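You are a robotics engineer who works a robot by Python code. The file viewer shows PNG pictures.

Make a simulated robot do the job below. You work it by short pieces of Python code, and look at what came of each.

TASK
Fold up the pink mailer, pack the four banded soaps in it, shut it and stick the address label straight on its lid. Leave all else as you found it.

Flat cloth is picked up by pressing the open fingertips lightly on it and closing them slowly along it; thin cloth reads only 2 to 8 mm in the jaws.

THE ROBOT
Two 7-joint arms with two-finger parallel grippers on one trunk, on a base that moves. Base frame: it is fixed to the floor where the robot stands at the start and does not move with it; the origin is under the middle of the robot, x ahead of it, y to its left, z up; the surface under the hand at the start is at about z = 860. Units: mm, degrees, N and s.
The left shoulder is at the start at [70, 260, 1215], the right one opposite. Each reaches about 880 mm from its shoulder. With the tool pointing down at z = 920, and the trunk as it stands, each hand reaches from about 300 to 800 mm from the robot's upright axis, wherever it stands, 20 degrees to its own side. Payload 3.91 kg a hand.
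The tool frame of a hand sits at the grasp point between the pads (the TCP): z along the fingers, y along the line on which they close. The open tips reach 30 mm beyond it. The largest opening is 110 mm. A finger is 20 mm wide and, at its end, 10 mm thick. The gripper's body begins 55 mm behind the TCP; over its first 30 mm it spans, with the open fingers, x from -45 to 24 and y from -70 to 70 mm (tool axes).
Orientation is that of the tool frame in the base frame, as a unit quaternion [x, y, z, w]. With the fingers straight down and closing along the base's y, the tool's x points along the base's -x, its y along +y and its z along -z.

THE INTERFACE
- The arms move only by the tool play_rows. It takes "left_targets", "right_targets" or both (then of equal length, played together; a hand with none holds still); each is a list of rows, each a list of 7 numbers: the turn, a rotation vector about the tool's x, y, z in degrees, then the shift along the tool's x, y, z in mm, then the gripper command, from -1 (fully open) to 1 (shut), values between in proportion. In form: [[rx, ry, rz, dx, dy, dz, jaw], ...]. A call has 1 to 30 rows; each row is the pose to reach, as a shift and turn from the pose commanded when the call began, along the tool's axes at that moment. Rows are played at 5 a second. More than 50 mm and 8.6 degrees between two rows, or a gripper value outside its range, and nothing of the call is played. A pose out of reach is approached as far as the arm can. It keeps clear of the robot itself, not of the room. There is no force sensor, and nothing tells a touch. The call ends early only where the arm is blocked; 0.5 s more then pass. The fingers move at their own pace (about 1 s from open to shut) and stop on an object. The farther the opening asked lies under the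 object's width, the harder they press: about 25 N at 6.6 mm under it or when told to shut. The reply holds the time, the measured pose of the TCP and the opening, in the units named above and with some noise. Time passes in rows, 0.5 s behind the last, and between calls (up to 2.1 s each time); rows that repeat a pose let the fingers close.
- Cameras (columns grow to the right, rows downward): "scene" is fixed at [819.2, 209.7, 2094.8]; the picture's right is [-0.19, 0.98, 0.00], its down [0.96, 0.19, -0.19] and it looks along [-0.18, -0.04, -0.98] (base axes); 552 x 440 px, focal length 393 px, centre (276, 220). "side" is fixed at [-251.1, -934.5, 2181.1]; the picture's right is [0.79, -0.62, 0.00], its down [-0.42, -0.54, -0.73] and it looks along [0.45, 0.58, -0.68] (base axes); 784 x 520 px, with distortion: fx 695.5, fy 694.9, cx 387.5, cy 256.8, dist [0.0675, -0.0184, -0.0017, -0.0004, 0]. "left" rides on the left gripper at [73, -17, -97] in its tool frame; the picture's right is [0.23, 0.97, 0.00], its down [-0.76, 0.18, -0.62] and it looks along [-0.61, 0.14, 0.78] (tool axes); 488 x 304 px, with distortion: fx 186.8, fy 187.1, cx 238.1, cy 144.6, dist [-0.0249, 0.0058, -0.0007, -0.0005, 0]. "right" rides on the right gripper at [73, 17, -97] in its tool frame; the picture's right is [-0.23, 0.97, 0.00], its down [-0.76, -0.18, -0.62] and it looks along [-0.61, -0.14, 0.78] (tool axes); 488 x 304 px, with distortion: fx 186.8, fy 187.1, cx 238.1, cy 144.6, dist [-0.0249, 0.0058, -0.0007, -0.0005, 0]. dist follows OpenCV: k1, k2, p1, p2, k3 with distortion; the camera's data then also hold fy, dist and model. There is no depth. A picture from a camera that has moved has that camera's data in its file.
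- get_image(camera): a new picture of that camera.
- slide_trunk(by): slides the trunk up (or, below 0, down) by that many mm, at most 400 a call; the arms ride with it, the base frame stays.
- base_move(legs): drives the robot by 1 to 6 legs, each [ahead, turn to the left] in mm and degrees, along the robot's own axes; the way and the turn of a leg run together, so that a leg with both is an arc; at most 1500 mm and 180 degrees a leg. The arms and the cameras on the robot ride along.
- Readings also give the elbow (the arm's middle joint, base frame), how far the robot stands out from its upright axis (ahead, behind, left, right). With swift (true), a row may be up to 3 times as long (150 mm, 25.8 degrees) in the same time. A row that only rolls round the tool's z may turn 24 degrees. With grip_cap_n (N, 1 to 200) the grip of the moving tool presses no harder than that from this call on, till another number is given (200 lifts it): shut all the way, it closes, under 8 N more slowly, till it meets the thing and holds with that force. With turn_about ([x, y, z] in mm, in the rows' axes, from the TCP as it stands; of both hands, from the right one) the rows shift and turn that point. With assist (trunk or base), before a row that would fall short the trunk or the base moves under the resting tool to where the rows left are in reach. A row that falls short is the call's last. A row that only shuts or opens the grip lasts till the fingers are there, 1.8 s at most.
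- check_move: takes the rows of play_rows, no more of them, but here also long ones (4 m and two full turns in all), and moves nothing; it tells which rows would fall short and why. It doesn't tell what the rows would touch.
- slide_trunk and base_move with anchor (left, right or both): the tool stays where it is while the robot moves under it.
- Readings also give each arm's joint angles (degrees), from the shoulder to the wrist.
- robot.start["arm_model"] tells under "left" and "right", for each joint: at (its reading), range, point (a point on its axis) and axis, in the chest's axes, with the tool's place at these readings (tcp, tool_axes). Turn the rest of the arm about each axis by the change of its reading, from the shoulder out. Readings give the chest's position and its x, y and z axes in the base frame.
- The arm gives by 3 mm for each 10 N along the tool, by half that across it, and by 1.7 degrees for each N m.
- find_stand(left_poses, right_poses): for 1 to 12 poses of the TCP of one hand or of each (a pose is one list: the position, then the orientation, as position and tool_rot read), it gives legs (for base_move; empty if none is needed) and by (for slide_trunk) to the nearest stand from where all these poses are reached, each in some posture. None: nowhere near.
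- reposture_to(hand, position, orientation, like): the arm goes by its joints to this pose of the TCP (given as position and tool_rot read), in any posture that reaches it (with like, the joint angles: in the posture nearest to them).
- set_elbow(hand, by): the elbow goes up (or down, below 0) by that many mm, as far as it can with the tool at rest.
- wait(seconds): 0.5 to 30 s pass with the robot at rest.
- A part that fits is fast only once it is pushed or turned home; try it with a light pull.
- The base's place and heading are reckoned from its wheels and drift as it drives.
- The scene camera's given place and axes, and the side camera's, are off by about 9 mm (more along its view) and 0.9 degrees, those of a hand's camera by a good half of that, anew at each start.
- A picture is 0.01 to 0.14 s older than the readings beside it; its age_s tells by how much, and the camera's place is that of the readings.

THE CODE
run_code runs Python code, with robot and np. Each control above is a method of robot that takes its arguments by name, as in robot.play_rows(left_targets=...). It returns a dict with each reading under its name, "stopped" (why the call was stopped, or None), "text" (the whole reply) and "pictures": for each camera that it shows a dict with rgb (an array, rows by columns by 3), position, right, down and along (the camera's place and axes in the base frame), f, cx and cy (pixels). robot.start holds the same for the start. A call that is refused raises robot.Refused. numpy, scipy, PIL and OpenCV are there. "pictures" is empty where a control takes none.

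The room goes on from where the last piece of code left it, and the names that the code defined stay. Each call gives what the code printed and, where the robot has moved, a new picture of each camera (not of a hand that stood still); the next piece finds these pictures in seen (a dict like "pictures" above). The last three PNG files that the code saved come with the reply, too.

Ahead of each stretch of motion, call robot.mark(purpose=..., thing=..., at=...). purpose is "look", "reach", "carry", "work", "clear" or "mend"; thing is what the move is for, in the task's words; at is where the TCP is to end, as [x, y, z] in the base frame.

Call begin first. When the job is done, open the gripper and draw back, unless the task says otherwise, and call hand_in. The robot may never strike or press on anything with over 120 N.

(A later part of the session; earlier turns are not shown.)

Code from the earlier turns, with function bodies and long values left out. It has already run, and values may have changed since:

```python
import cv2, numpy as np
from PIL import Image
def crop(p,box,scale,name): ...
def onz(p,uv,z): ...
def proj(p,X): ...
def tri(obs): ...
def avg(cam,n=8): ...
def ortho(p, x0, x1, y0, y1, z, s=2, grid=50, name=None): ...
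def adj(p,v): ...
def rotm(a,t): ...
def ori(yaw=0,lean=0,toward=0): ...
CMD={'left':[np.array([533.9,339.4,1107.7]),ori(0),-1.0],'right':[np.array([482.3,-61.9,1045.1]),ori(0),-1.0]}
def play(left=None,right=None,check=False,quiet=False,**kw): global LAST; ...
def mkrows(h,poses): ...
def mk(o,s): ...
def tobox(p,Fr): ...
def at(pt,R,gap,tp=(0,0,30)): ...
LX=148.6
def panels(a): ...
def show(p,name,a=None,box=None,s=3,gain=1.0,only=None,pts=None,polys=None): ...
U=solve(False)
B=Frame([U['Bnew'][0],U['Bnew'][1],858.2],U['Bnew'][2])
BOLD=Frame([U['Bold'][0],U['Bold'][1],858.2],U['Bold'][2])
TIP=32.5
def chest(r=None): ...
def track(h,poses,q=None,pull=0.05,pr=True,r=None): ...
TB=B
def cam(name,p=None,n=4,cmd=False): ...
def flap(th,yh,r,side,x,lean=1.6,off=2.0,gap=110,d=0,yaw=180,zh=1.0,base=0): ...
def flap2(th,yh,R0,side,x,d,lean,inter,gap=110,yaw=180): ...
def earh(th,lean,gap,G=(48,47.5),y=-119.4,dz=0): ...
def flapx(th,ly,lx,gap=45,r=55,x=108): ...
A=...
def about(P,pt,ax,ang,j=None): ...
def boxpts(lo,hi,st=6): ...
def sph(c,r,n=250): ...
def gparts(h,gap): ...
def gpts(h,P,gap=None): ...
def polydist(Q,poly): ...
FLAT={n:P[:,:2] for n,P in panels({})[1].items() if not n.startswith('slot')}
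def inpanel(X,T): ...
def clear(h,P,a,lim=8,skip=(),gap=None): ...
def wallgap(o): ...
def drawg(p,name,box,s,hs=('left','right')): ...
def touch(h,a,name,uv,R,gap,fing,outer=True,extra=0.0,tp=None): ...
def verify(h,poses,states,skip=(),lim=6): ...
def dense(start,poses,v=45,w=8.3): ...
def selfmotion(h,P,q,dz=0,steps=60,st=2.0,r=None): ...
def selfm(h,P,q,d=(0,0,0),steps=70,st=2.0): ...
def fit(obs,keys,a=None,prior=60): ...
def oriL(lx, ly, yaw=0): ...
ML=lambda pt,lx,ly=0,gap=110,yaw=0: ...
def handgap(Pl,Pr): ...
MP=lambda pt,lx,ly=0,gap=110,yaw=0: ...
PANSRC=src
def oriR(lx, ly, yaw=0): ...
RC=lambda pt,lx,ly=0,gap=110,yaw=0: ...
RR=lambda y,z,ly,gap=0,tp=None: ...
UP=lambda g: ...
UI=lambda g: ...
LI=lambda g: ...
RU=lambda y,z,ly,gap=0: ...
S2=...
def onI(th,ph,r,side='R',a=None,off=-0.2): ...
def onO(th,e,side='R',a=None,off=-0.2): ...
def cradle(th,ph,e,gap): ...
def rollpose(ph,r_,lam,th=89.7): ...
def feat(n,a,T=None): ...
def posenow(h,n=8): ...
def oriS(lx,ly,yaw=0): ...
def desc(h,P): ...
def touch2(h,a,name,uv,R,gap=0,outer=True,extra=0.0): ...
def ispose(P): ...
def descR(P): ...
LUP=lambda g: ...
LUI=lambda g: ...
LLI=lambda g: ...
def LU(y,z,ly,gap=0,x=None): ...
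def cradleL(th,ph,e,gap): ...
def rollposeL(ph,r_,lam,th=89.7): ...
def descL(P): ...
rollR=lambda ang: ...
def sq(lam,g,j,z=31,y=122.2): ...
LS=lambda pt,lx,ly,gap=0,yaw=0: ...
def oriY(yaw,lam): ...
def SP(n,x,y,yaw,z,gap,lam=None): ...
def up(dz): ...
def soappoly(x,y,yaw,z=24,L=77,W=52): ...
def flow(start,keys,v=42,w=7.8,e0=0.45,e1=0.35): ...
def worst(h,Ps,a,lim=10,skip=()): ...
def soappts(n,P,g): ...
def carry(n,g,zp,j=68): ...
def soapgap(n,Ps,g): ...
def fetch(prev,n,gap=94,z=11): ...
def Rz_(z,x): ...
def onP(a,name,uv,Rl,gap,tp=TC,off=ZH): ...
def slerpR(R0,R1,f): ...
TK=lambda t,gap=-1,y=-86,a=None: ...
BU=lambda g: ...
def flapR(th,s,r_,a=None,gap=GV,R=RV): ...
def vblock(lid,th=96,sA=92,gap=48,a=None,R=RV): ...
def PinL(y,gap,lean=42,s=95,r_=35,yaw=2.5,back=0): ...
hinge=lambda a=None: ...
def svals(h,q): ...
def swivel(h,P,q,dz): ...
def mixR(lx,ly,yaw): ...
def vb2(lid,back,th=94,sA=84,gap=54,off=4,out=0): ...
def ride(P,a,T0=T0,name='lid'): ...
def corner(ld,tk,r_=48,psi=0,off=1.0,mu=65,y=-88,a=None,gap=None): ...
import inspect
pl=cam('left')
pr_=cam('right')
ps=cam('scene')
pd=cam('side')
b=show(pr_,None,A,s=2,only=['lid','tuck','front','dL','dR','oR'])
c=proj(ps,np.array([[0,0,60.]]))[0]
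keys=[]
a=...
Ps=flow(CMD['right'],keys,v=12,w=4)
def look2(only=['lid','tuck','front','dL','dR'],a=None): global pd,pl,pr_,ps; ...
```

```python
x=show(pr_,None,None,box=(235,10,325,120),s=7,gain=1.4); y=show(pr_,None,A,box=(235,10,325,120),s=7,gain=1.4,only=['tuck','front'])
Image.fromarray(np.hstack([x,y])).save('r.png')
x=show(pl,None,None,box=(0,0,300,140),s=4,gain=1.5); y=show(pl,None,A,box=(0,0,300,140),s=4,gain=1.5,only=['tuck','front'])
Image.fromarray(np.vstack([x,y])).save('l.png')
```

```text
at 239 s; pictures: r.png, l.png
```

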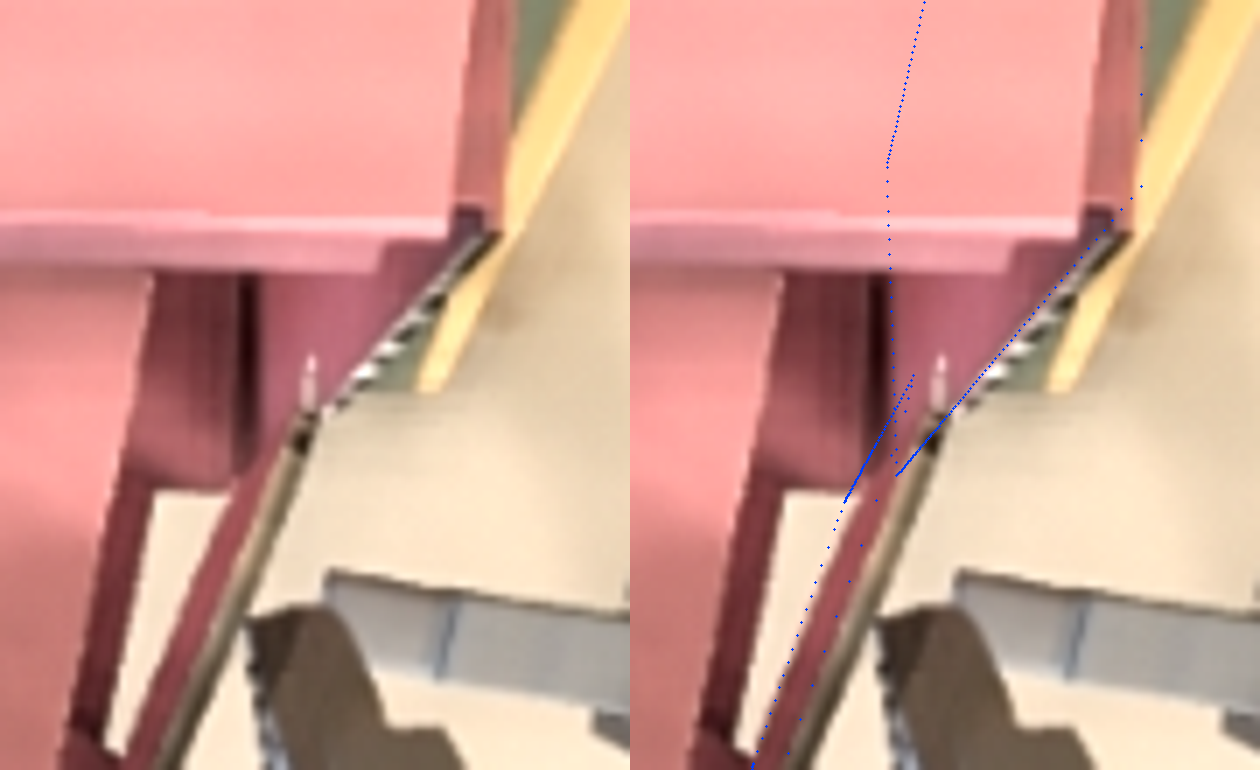

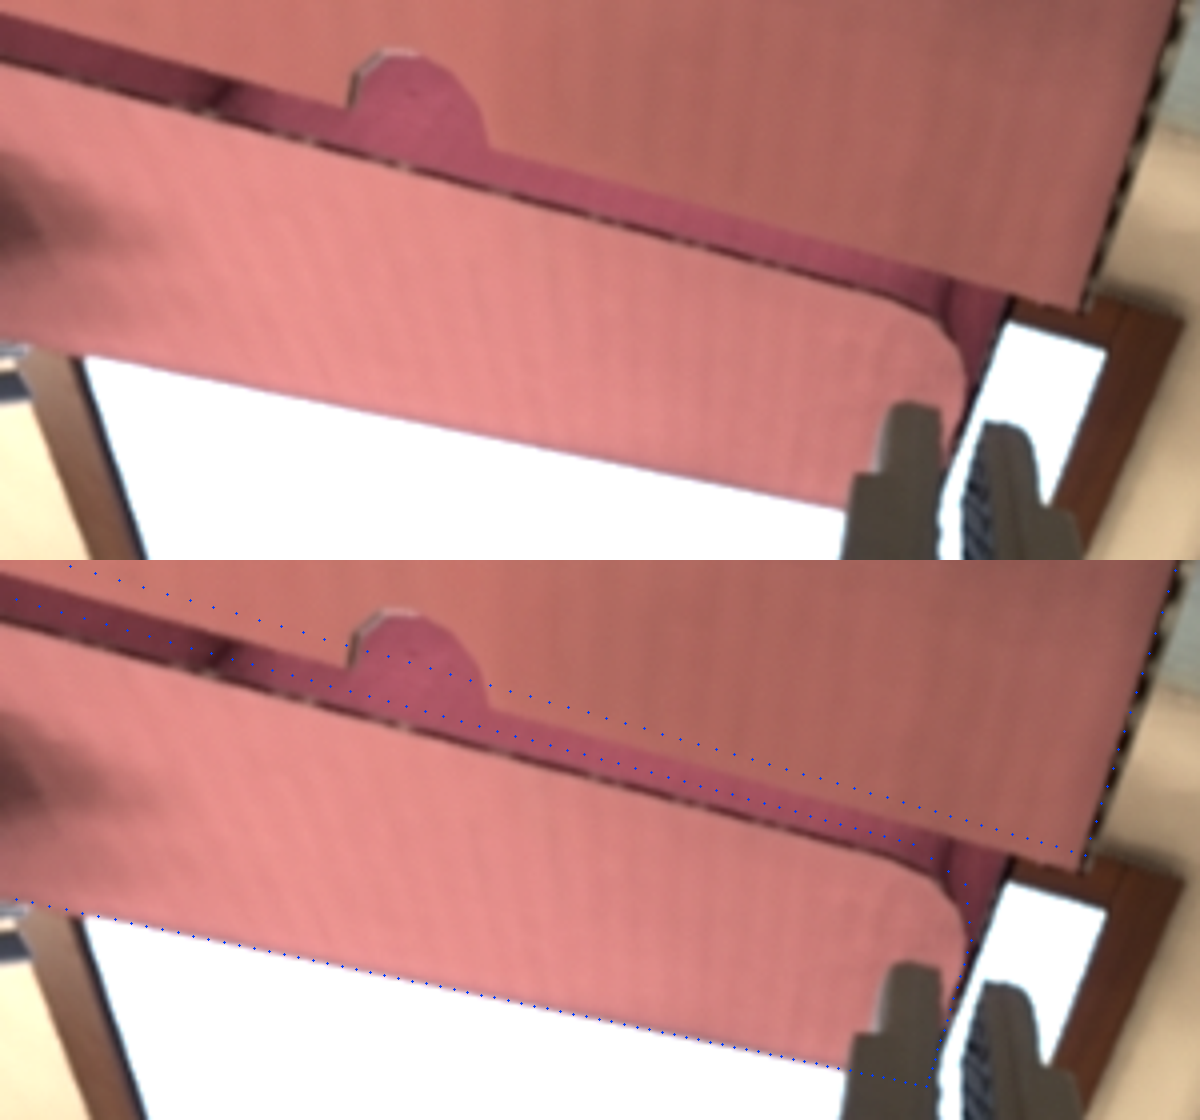

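```python
keys=[]
for ld,psi in((67,19),(72.5,23)):
    P,a,g,sA=corner(ld,103.5,46-(ld-43.7)*0.22,psi,off=0); keys.append((P[0],P[1],CMD['right'][2]))
Ps=flow(CMD['right'],keys,v=9,w=4)
print(worst('right',Ps[-1:],a,lim=12))
robot.mark(purpose='work',thing="mailer's lid",at=[float(x) for x in Ps[-1][0]])
play(right=Ps)
A.update(lid=72,tuck=100)
look2()
```

```text
{'f+/front': 8, 'f+/tuck': 0, 'f-/lid': 0, 'f-/dR': 9}
t 240.0 stopped None chest z 1422.5
left box [-130.69   97.83  108.1 ] err [-2.79  0.71 -1.25] rot [0.01 0.17 0.14] gap 6.4 
    q [31.3, 31.8, -118.0, 99.4, 69.6, -11.1, 37.7] elbow [-474.  257.  269.]
right box [ -51.02 -113.28  111.9 ] err [-1.28 -0.05 -0.03] rot [ 0.23 -0.17  0.43] gap 62.7 
    q [18.5, 45.1, -98.6, 119.1, 43.8, -20.2, -2.2] elbow [  46. -531.  288.]
at 240 s; pictures: scene, right, side, h.png, sc.png
```

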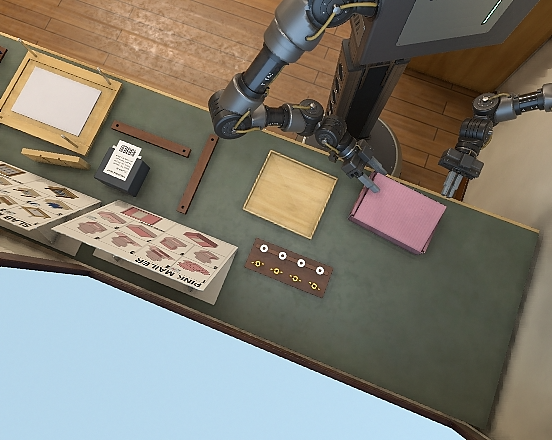

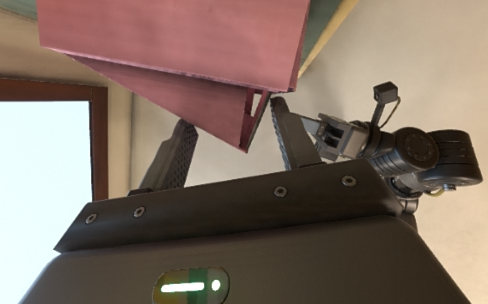

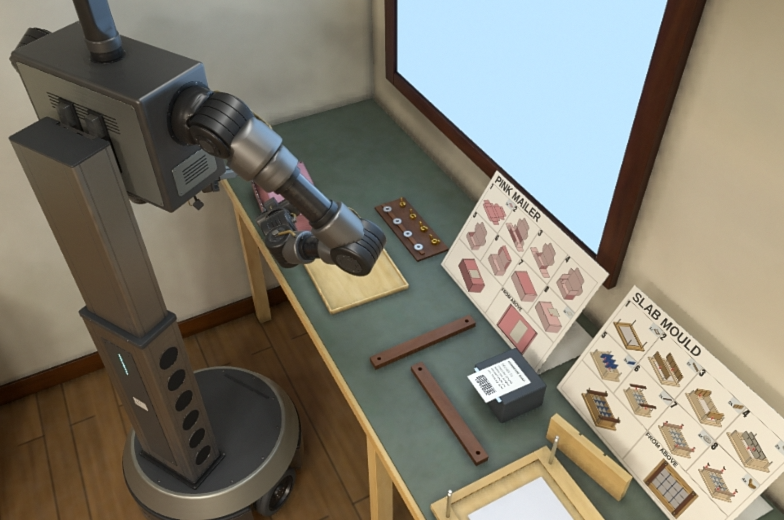

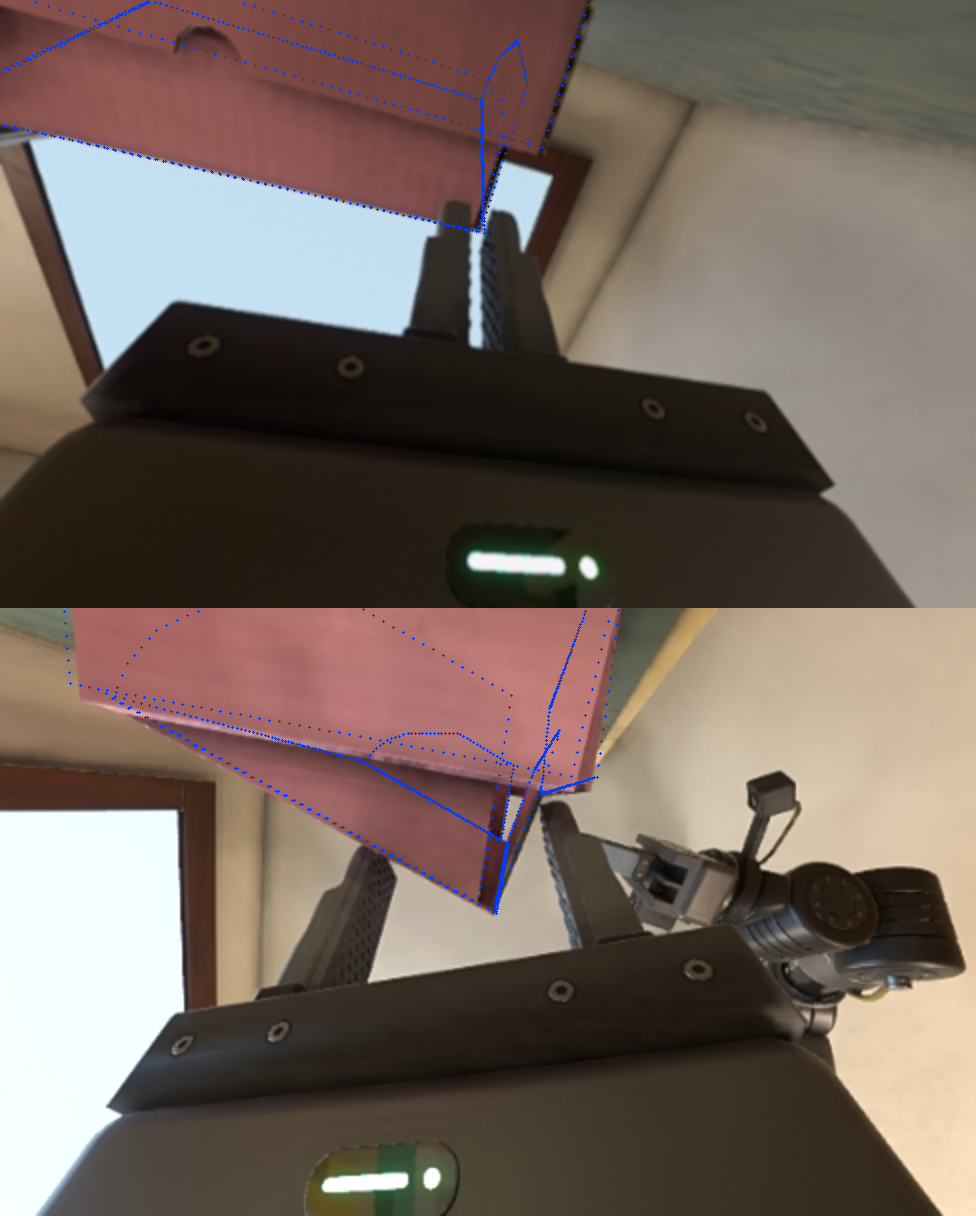

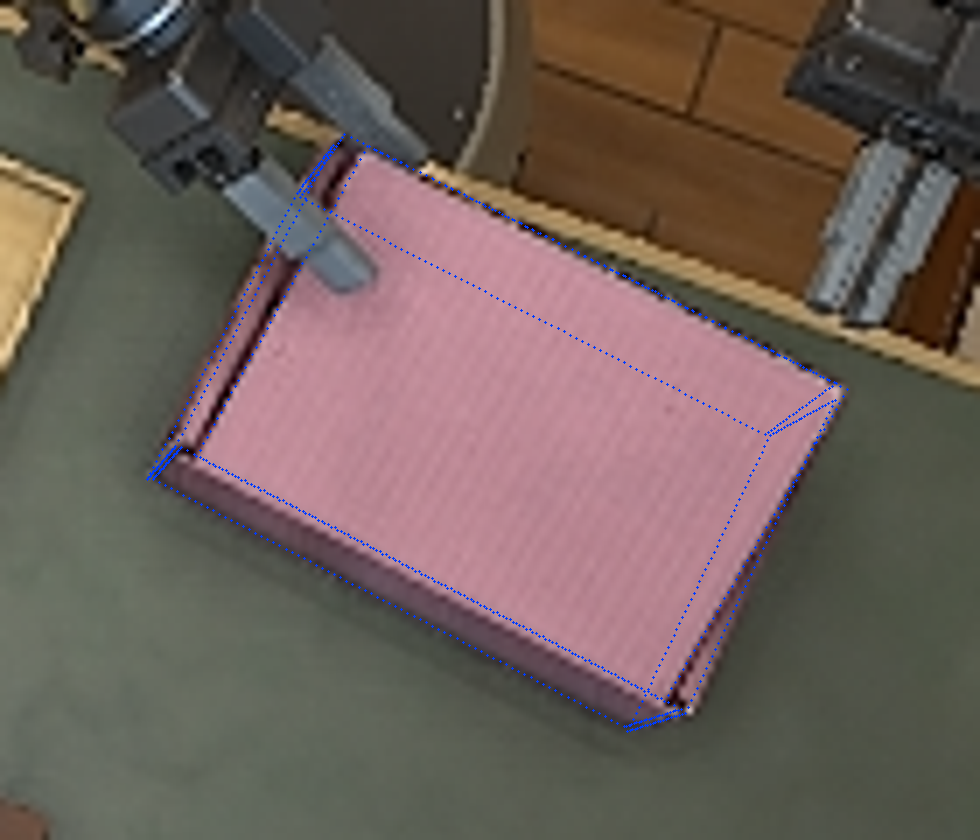

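```python
g=(1-CMD['right'][2])*55; cp=np.array([10,-g/2,TIP])
a0={**A,'lid':72.5}; X=B.l(CMD['right'][0]+CMD['right'][1]@cp); q0=inpanel(X[None],panels(a0)[0]['lid'])[0]; print(X,q0-[LX,0,0])
def lidpress(ld,psi,lift=0):
    a={**A,'lid':ld,'tuck':92}; T=panels(a)[0]['lid']; R=rotm([0,-1,0],np.radians(psi))@oriY(90,-65)
    P=at((T@np.r_[q0,1])[:3]+[0,0,lift],R,g,cp); return P,a
keys=[]
for ld,psi in((74,14),(78,4),(84,-3),(89,-4),(91.3,-4)):
    P,a=lidpress(ld,psi); keys.append(P)
    G=gpts('right',P); Q=inpanel(G['f-'],panels(a)[0]['lid'])
    print(ld,desc('right',P),clear('right',P,a,lim=10),'f- max depth %.1f'%Q[:,2].max(),'cam z',{k:round(v[:,2].min()) for k,v in G.items()})
Ps=flow(CMD['right'],keys,v=12,w=6); print(len(Ps)); o=track('right',Ps)
print([np.round(TB.l(B.w(v[v[:,2].argmin()]))) for k,v in G.items()])
```

```text
[-12.3  -88.   103.06] [ 94.32 -88.    -0.39]
74 tipc [-45.3 -83.8 102. ] z-axis [ 0.1   0.91 -0.41] y-axis [-0.97 -0.   -0.24] gap 62 ['f+/tuck:0', 'f-/lid:0', 'f-/dR:9'] f- max depth -0.4 cam z {'body': 103, 'motor': 154, 'neck': 129, 'wrist': 142, 'cam': 67, 'f+': 84, 'c+': 112, 'f-': 101, 'c-': 131}
78 tipc [-46.3 -83.8 101.2] z-axis [ 0.03  0.91 -0.42] y-axis [-1.   -0.   -0.07] gap 62 ['f+/lid:9', 'f+/tuck:3', 'f-/lid:0'] f- max depth -0.4 cam z {'body': 113, 'motor': 159, 'neck': 130, 'wrist': 143, 'cam': 70, 'f+': 89, 'c+': 120, 'f-': 94, 'c-': 126}
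84 tipc [-47.  -83.8  95.3] z-axis [-0.02  0.91 -0.42] y-axis [-1.   -0.    0.05] gap 62 ['f+/lid:7', 'f+/tuck:5', 'f-/lid:0'] f- max depth -0.4 cam z {'body': 108, 'motor': 154, 'neck': 124, 'wrist': 137, 'cam': 65, 'f+': 88, 'c+': 119, 'f-': 84, 'c-': 115}
89 tipc [-47.5 -83.8  87.6] z-axis [-0.03  0.91 -0.42] y-axis [-1.   -0.    0.07] gap 62 ['f+/lid:8', 'f+/tuck:7', 'f-/lid:0'] f- max depth 0.0 cam z {'body': 99, 'motor': 146, 'neck': 116, 'wrist': 130, 'cam': 58, 'f+': 81, 'c+': 112, 'f-': 76, 'c-': 106}
91.3 tipc [-47.5 -83.8  83.8] z-axis [-0.03  0.91 -0.42] y-axis [-1.   -0.    0.07] gap 62 ['f+/front:7', 'f+/lid:9', 'f+/tuck:9', 'f-/lid:0', 'f-/dR:10', 'f-/sR:9', 'f-/iR:10'] f- max depth 0.4 cam z {'body': 95, 'motor': 142, 'neck': 112, 'wrist': 126, 'cam': 54, 'f+': 77, 'c+': 108, 'f-': 72, 'c-': 103}
7
right maxerr 0.0 min margin [ 85.  69.  49.  24.  42.  94. 137.] end q [ 23.  49. -96. 115.  25. -14.  35.] elbow [  72. -534.  314.] max elbow y -532
[array([ -92., -267.,   95.]), array([-117., -245.,  142.]), array([-154., -311.,  112.]), array([-155., -368.,  126.]), array([-177., -334.,   54.]), array([-169., -170.,   77.]), array([-178., -244.,  108.]), array([ -99., -179.,   72.]), array([ -99., -254.,  103.])]
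at 240 s; pictures: none, as the robot has not moved
```

```python
keys=[lidpress(ld,psi)[0] for ld,psi in((74.5,14),(78.5,4),(84,-3),(89,-4),(91,-4))]
Ps=flow(CMD['right'],keys,v=11,w=6)
robot.mark(purpose='work',thing="mailer's lid",at=[float(x) for x in Ps[-1][0]])
play(right=Ps)
A.update(lid=90.5,tuck=88)
look2()
```

```text
t 241.7 stopped None chest z 1423.0
left box [-130.41   97.61  108.1 ] err [-2.51  0.48 -1.25] rot [0.01 0.17 0.14] gap 6.4 
    q [31.2, 31.8, -118.0, 99.3, 69.6, -11.1, 37.7] elbow [-474.  257.  269.]
right box [ -48.73 -112.22  100.5 ] err [-2.15  1.01  2.45] rot [ 0.18 -0.43  0.07] gap 61.9 
    q [26.0, 48.7, -100.0, 115.9, 28.3, -14.6, 35.1] elbow [  80. -527.  321.]
at 242 s; pictures: scene, right, side, h.png, sc.png
```

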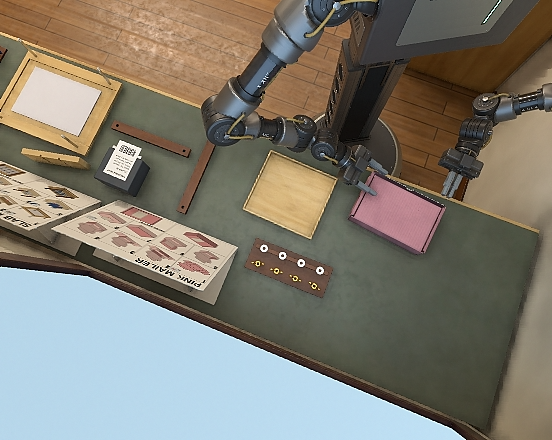

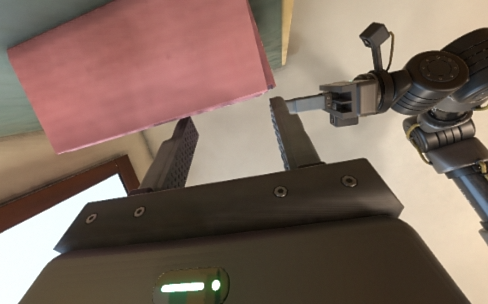

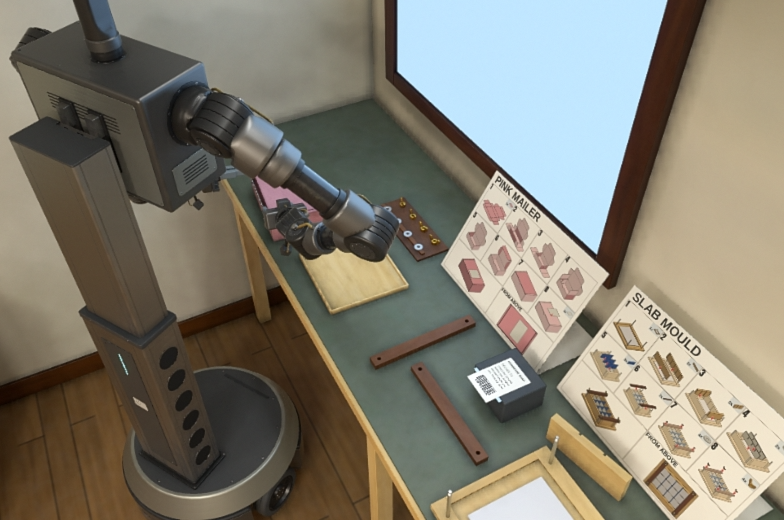

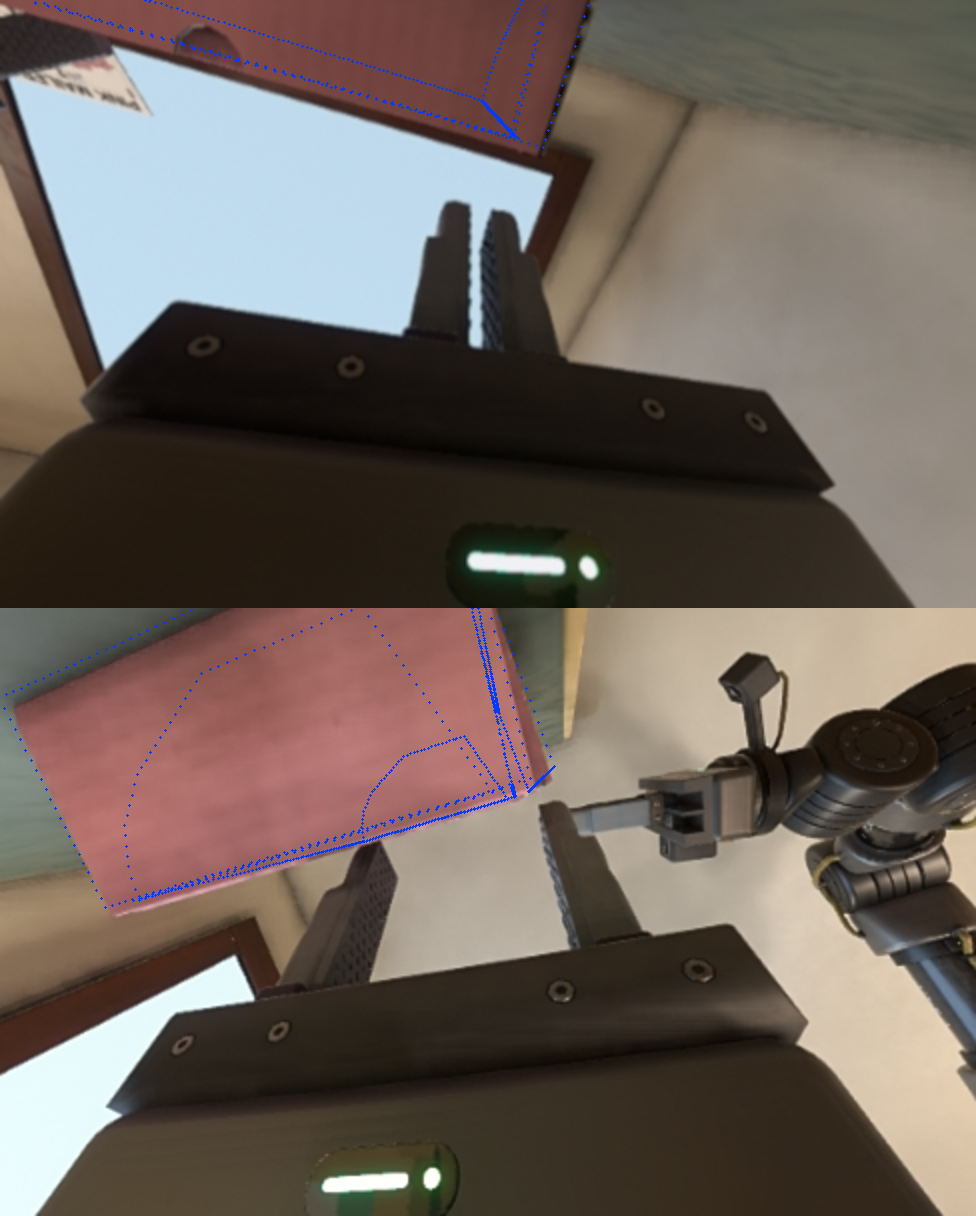

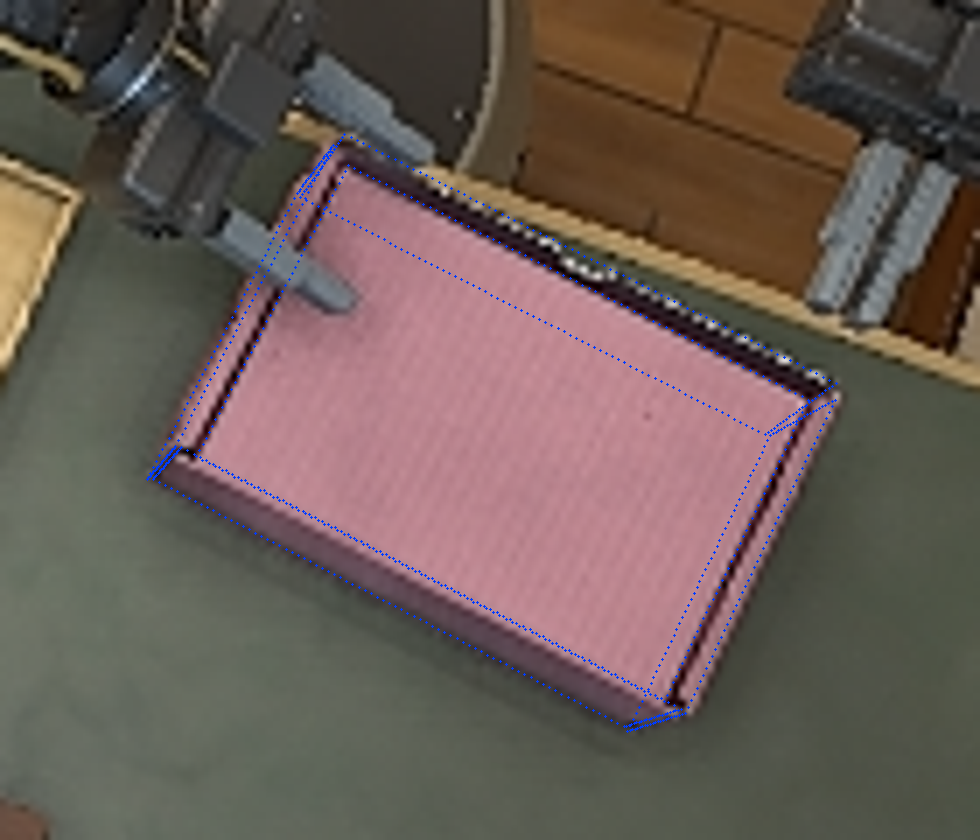

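```python
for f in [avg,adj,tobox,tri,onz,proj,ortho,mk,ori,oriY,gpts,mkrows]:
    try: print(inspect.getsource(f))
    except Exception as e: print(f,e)
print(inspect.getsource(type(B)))
print(B.__dict__,TB.__dict__,BOLD.__dict__)
S1=avg('scene',12); S2=avg('side',12)
def crop(p,box,s,name,gain=1,step=10):
    im=np.clip(p['rgb'].astype(float)*gain,0,255).astype(np.uint8)
    im=np.array(Image.fromarray(im).crop(box).resize(((box[2]-box[0])*s,(box[3]-box[1])*s),Image.BICUBIC))
    if name: Image.fromarray(im).save(name)
    return im
crop(S1,(90,130,160,200),14,'a.png'); crop(S2,(455,340,555,430),11,'b.png'); crop(S2,(435,165,615,375),5,'c.png');
```

```text
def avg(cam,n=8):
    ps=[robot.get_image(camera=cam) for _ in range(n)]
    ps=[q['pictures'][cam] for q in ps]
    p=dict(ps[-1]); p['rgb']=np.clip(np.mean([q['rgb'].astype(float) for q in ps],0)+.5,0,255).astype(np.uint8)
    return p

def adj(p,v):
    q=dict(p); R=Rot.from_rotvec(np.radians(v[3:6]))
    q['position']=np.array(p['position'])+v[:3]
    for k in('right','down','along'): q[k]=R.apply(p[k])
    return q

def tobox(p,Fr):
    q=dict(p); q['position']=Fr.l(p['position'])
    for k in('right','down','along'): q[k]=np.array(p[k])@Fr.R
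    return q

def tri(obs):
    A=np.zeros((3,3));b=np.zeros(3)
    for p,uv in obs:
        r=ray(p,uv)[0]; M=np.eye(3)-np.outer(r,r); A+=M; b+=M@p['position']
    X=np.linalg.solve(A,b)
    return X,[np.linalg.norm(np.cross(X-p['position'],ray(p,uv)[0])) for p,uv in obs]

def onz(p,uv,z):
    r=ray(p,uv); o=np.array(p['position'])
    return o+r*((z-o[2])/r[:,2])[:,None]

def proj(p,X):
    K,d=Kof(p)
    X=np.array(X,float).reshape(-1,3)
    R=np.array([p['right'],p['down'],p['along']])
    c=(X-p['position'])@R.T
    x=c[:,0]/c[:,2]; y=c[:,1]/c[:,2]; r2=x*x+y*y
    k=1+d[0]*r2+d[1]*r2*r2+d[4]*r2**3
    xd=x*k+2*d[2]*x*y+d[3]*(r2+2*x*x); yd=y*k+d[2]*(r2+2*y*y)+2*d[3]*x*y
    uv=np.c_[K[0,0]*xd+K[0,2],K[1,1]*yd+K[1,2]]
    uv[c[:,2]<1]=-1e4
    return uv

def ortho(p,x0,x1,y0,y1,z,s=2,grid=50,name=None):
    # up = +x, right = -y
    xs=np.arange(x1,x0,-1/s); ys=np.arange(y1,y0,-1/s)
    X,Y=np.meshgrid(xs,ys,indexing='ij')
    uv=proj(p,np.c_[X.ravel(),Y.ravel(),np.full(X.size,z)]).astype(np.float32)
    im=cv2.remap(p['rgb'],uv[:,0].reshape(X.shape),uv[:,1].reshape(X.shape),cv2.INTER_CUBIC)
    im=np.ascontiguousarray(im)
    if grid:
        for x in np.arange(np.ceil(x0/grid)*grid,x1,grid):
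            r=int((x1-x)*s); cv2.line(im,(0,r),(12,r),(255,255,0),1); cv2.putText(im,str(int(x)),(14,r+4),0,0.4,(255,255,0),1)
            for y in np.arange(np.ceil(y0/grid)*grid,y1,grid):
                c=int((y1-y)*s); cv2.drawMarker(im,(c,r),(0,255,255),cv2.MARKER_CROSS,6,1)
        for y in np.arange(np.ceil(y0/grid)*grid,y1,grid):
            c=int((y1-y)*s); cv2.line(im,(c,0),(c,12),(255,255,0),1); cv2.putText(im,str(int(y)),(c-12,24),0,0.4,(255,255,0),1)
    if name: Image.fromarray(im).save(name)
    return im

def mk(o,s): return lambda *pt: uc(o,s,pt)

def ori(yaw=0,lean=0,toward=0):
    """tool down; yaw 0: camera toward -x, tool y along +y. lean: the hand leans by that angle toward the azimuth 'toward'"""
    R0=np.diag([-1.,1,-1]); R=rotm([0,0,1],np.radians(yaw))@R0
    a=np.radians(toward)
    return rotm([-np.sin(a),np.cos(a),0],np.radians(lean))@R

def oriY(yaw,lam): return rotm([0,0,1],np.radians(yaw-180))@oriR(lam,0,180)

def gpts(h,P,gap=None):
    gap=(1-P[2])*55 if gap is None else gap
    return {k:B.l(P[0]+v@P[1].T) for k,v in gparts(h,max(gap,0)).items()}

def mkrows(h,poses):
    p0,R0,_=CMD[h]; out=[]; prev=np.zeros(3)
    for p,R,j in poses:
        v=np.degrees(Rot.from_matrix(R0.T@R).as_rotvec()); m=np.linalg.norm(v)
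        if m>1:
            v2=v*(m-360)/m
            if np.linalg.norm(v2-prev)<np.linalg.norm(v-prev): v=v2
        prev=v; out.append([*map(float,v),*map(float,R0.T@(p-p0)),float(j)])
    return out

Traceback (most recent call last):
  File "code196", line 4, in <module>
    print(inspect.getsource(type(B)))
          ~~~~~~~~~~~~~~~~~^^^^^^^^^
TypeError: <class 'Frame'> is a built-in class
at 242 s; pictures: none, as the robot has not moved
```

```python
print(B.__dict__,TB.__dict__,BOLD.__dict__,[k for k in dir(B) if k[0]!='_'])
print(U)
S1=avg('scene',12); S2=avg('side',12)
def crop(p,box,s,name,gain=1,step=10):
    im=np.clip(p['rgb'].astype(float)*gain,0,255).astype(np.uint8)
    im=np.array(Image.fromarray(im).crop(box).resize(((box[2]-box[0])*s,(box[3]-box[1])*s),Image.BICUBIC))
    if name: Image.fromarray(im).save(name)
    return im
crop(S1,(90,130,160,200),14,'a.png'); crop(S2,(455,340,555,430),11,'b.png'); crop(S2,(435,165,615,375),5,'c.png');
```

```text
{'o': array([496.04, 521.66, 858.2 ]), 'ang': np.float64(-18.009043842643003), 'R': array([[ 0.95,  0.31,  0.  ],
       [-0.31,  0.95, -0.  ],
       [-0.  ,  0.  ,  1.  ]])} {'o': array([590.93, 598.88, 858.2 ]), 'ang': np.float64(-10.471674080372916), 'R': array([[ 0.98,  0.18,  0.  ],
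       [-0.18,  0.98, -0.  ],
       [-0.  ,  0.  ,  1.  ]])} {'o': array([504.97, 516.85, 858.2 ]), 'ang': np.float64(-17.83570025663619), 'R': array([[ 0.95,  0.31,  0.  ],
       [-0.31,  0.95, -0.  ],
       [-0.  ,  0.  ,  1.  ]])} ['R', 'ang', 'l', 'o', 'v', 'w']
{'sc': array([ 4.63,  2.77, -2.83, -0.46,  0.22, -0.17]), 'sd': array([ 5.81,  7.13, -3.17, -0.12,  0.73, -0.22]), 'left': array([-4.62, -0.05, -1.66, -0.48,  0.72,  0.02]), 'right': array([-1.14,  6.69, -1.5 ,  0.16,  0.07,  0.58]), 'Bold': array([598.  , 594.36, -10.7 ]), 'Bnew': array([589.3 , 598.89, -10.87]), 'z': array([859.75]), 'scr': array([ 22.26,  45.38,  24.95, -61.82]), 'tip': array([ 9.27, 30.  ]), 'm_s': array([ 40.53, 114.17]), 'm_b': array([ 78.2 , 118.32]), 'm_i': array([ 70.94, 267.5 ]), 'm_f': array([146.98, 118.05]), 'm_ear': array([129.41, 190.01]), 'm_h': array([149.37, 110.51]), 'm_d': array([268.39, 171.86]), 'm_d2': array([211.67, 171.34]), 'm_lid': array([297.38, 108.89]), 'm_notch': array([136.82,   0.  ]), 'v_l0': array([-0.32,  0.05,  0.09,  0.01,  0.06, -0.02]), 'v_l1': array([-0.25,  0.19, -0.3 ,  0.01,  0.05,  0.03]), 'v_l2': array([ 0.33,  0.11, -0.06, -0.01, -0.02, -0.05]), 'v_l3': array([-0.14,  0.2 , -0.24,  0.03,  0.04, -0.02]), 'v_r1': array([-0.02, -0.25, -0.05, -0.03, -0.01, -0.02]), 'v_r2': array([ 0.2 , -0.16,  0.04, -0.02, -0.03, -0.03]), 'v_r3': array([-0.38,  0.08,  0.45,  0.05,  0.04,  0.  ]), 'v_r4': array([ 0.57, -0.63,  0.23, -0.03, -0.03, -0.07]), 'v_l4': array([-0.  ,  0.26, -0.03,  0.06,  0.  ,  0.06]), 'p_hon1': array([ -11.89, -407.71,   22.34]), 'p_hon2': array([  39.79, -415.5 ,   23.74]), 'p_hon3': array([  51.17, -340.11,   25.35]), 'p_hon4': array([  -0.22, -331.96,   23.12]), 'p_ros1': array([ -23.04, -490.91,   25.99]), 'p_ros2': array([  50.91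, -510.33,   24.18]), 'p_ros3': array([  65.13, -460.58,   24.7 ]), 'p_ros4': array([  -8.82, -440.65,   24.32]), 'p_trBL': array([  91.16, -304.13,   13.06]), 'p_trBR': array([  77.45, -542.12,   11.51]), 'p_w1': array([ 170.53, -246.49,   16.41]), 'p_w2': array([ 170.54, -308.51,   16.01]), 'p_w3': array([ 170.79, -370.49,   16.07]), 'p_w4': array([ 170.01, -432.71,   16.95])}
at 242 s; pictures: a.png, b.png, c.png
```

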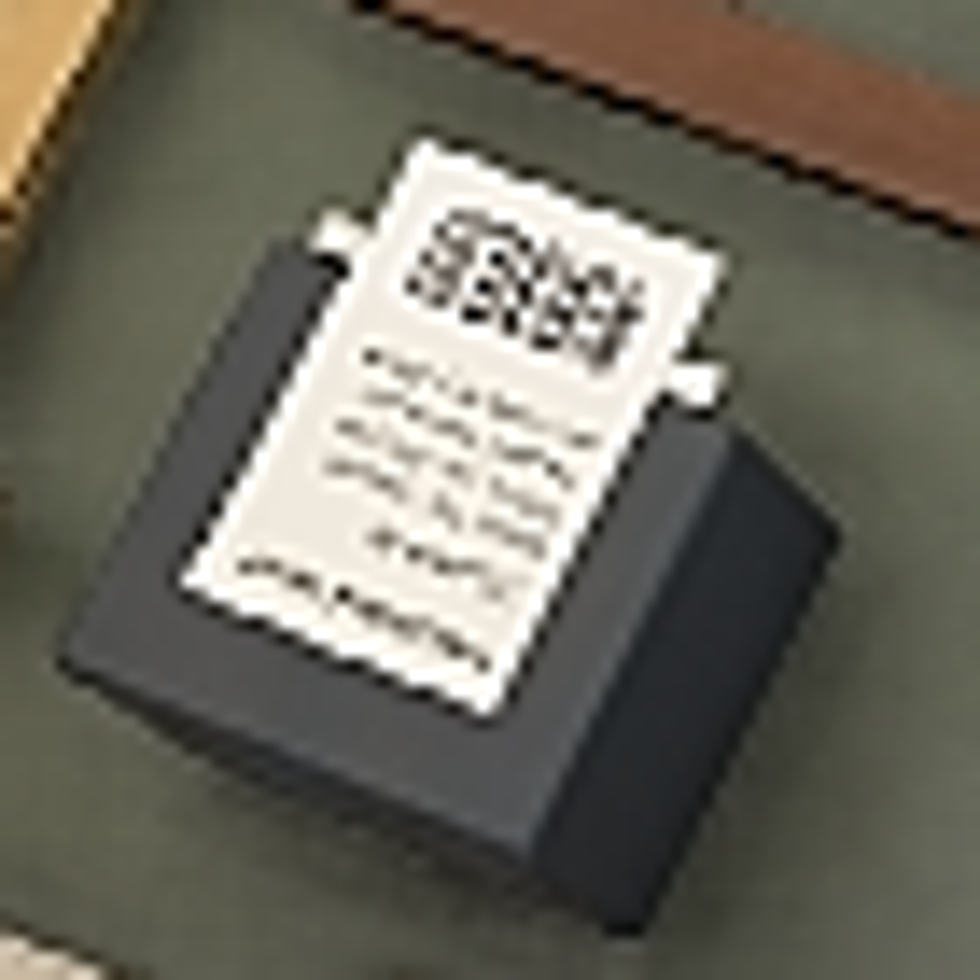

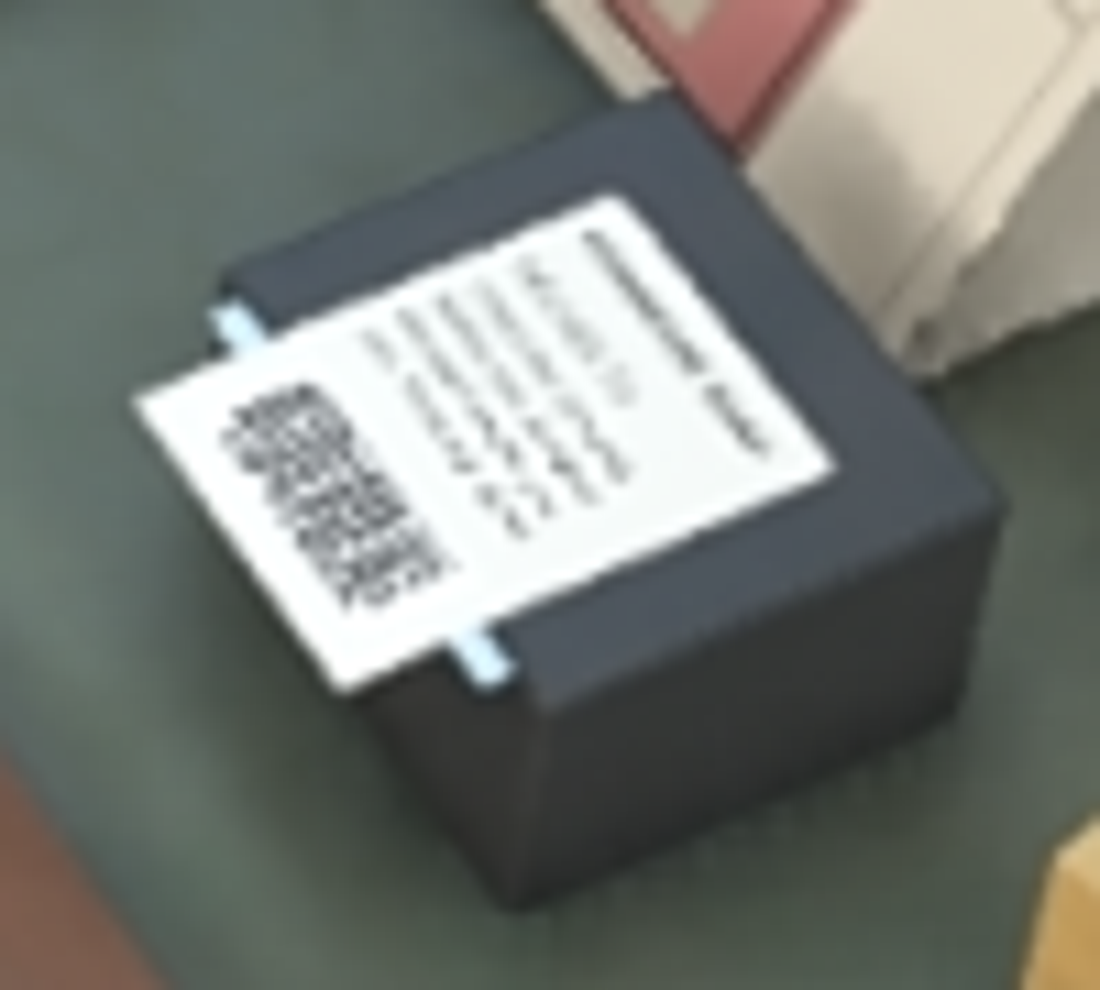

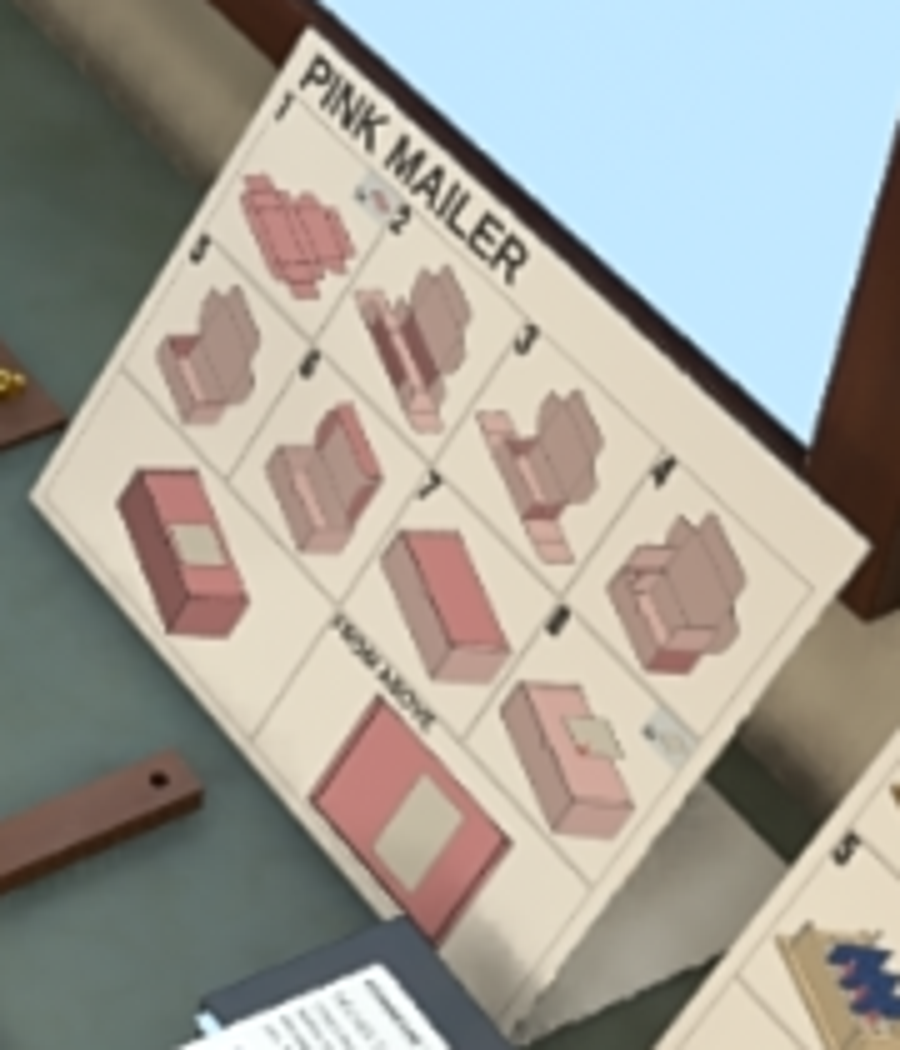

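```python
ps=cam('scene',S1); pd=cam('side',S2)
u1=lambda x,y:(90+(x+.5)/14-.5,130+(y+.5)/14-.5); u2=lambda x,y:(455+(x+.5)/11-.5,340+(y+.5)/11-.5)
F={'nearL':((728,258),(127,398)),'nearR':((415,135),(340,697)),'farL':((490,720),(613,192)),'farR':((178,583),(840,468)),
   'dNL':((735,418),(222,275)),'dNR':((283,240),(545,715)),'dFL':((530,858),(672,88)),'dFR':((53,660),(1007,505)),'barL':((722,385),(225,303)),'barR':((315,225),(503,678))}
LP={}
for k,(a,b) in F.items():
    X,e=tri([(ps,u1(*a)),(pd,u2(*b))]); LP[k]=X; print(k,'B',np.round(X,1),'TB',np.round(TB.l(B.w(X)),1),np.round(e,1))
n=np.linalg.norm
print('w',n(LP['nearL']-LP['nearR']),n(LP['farL']-LP['farR']),'l',n(LP['nearL']-LP['farL']),n(LP['nearR']-LP['farR']))
d=LP['farL']+LP['farR']-LP['nearL']-LP['nearR']; print('yaw in B',np.degrees(np.arctan2(d[1],d[0])))
# card
u3=lambda x,y:(435+(x+.5)/5-.5,165+(y+.5)/5-.5)
src=np.float32([u3(309,28),u3(872,545),u3(512,1040),u3(30,495)])
W,Hh=1200,1000
Hm_=cv2.getPerspectiveTransform(src,np.float32([(0,0),(W,0),(W,Hh),(0,Hh)]))
im=cv2.warpPerspective(S2['rgb'],Hm_,(W,Hh),flags=cv2.INTER_CUBIC); Image.fromarray(im).save('card.png')
crop(S1,(45,190,245,310),6,'card2.png');
```

```text
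nearL B [ 202.2 -788.3   74.8] TB [  17.8 -901.2   74.8] [1. 1.]
nearR B [ 210.9 -866.4   73.7] TB [  16.2 -979.8   73.7] [0.8 0.8]
farL B [ 317.4 -776.3   74.8] TB [ 133.6 -904.4   74.8] [0.4 0.4]
farR B [ 325.1 -853.8   76.3] TB [ 131.  -982.3   76.3] [1.5 1.5]
dNL B [ 233.2 -767.    74.4] TB [  51.4 -884.1   74.4] [1.1 1.1]
dNR B [ 246.5 -881.4   70.1] TB [  49.4 -999.3   70.1] [1.8 1.8]
dFL B [ 341.1 -753.8   71.9] TB [ 160.  -885.2   71.9] [2.3 2.3]
dFR B [ 353.1 -870.6   72.3] TB [  156.6 -1002.6    72.3] [1.7 1.7]
barL B [ 229.3 -773.8   75.3] TB [  46.5 -890.3   75.3] [2.3 2.3]
barR B [ 240.7 -874.    75.2] TB [  44.7 -991.2   75.2] [1.8 1.8]
w 78.59315733803082 77.89237173811125 l 115.82544232633131 114.91147612636655
yaw in B 6.130448475945962
at 242 s; pictures: card.png, card2.png
```

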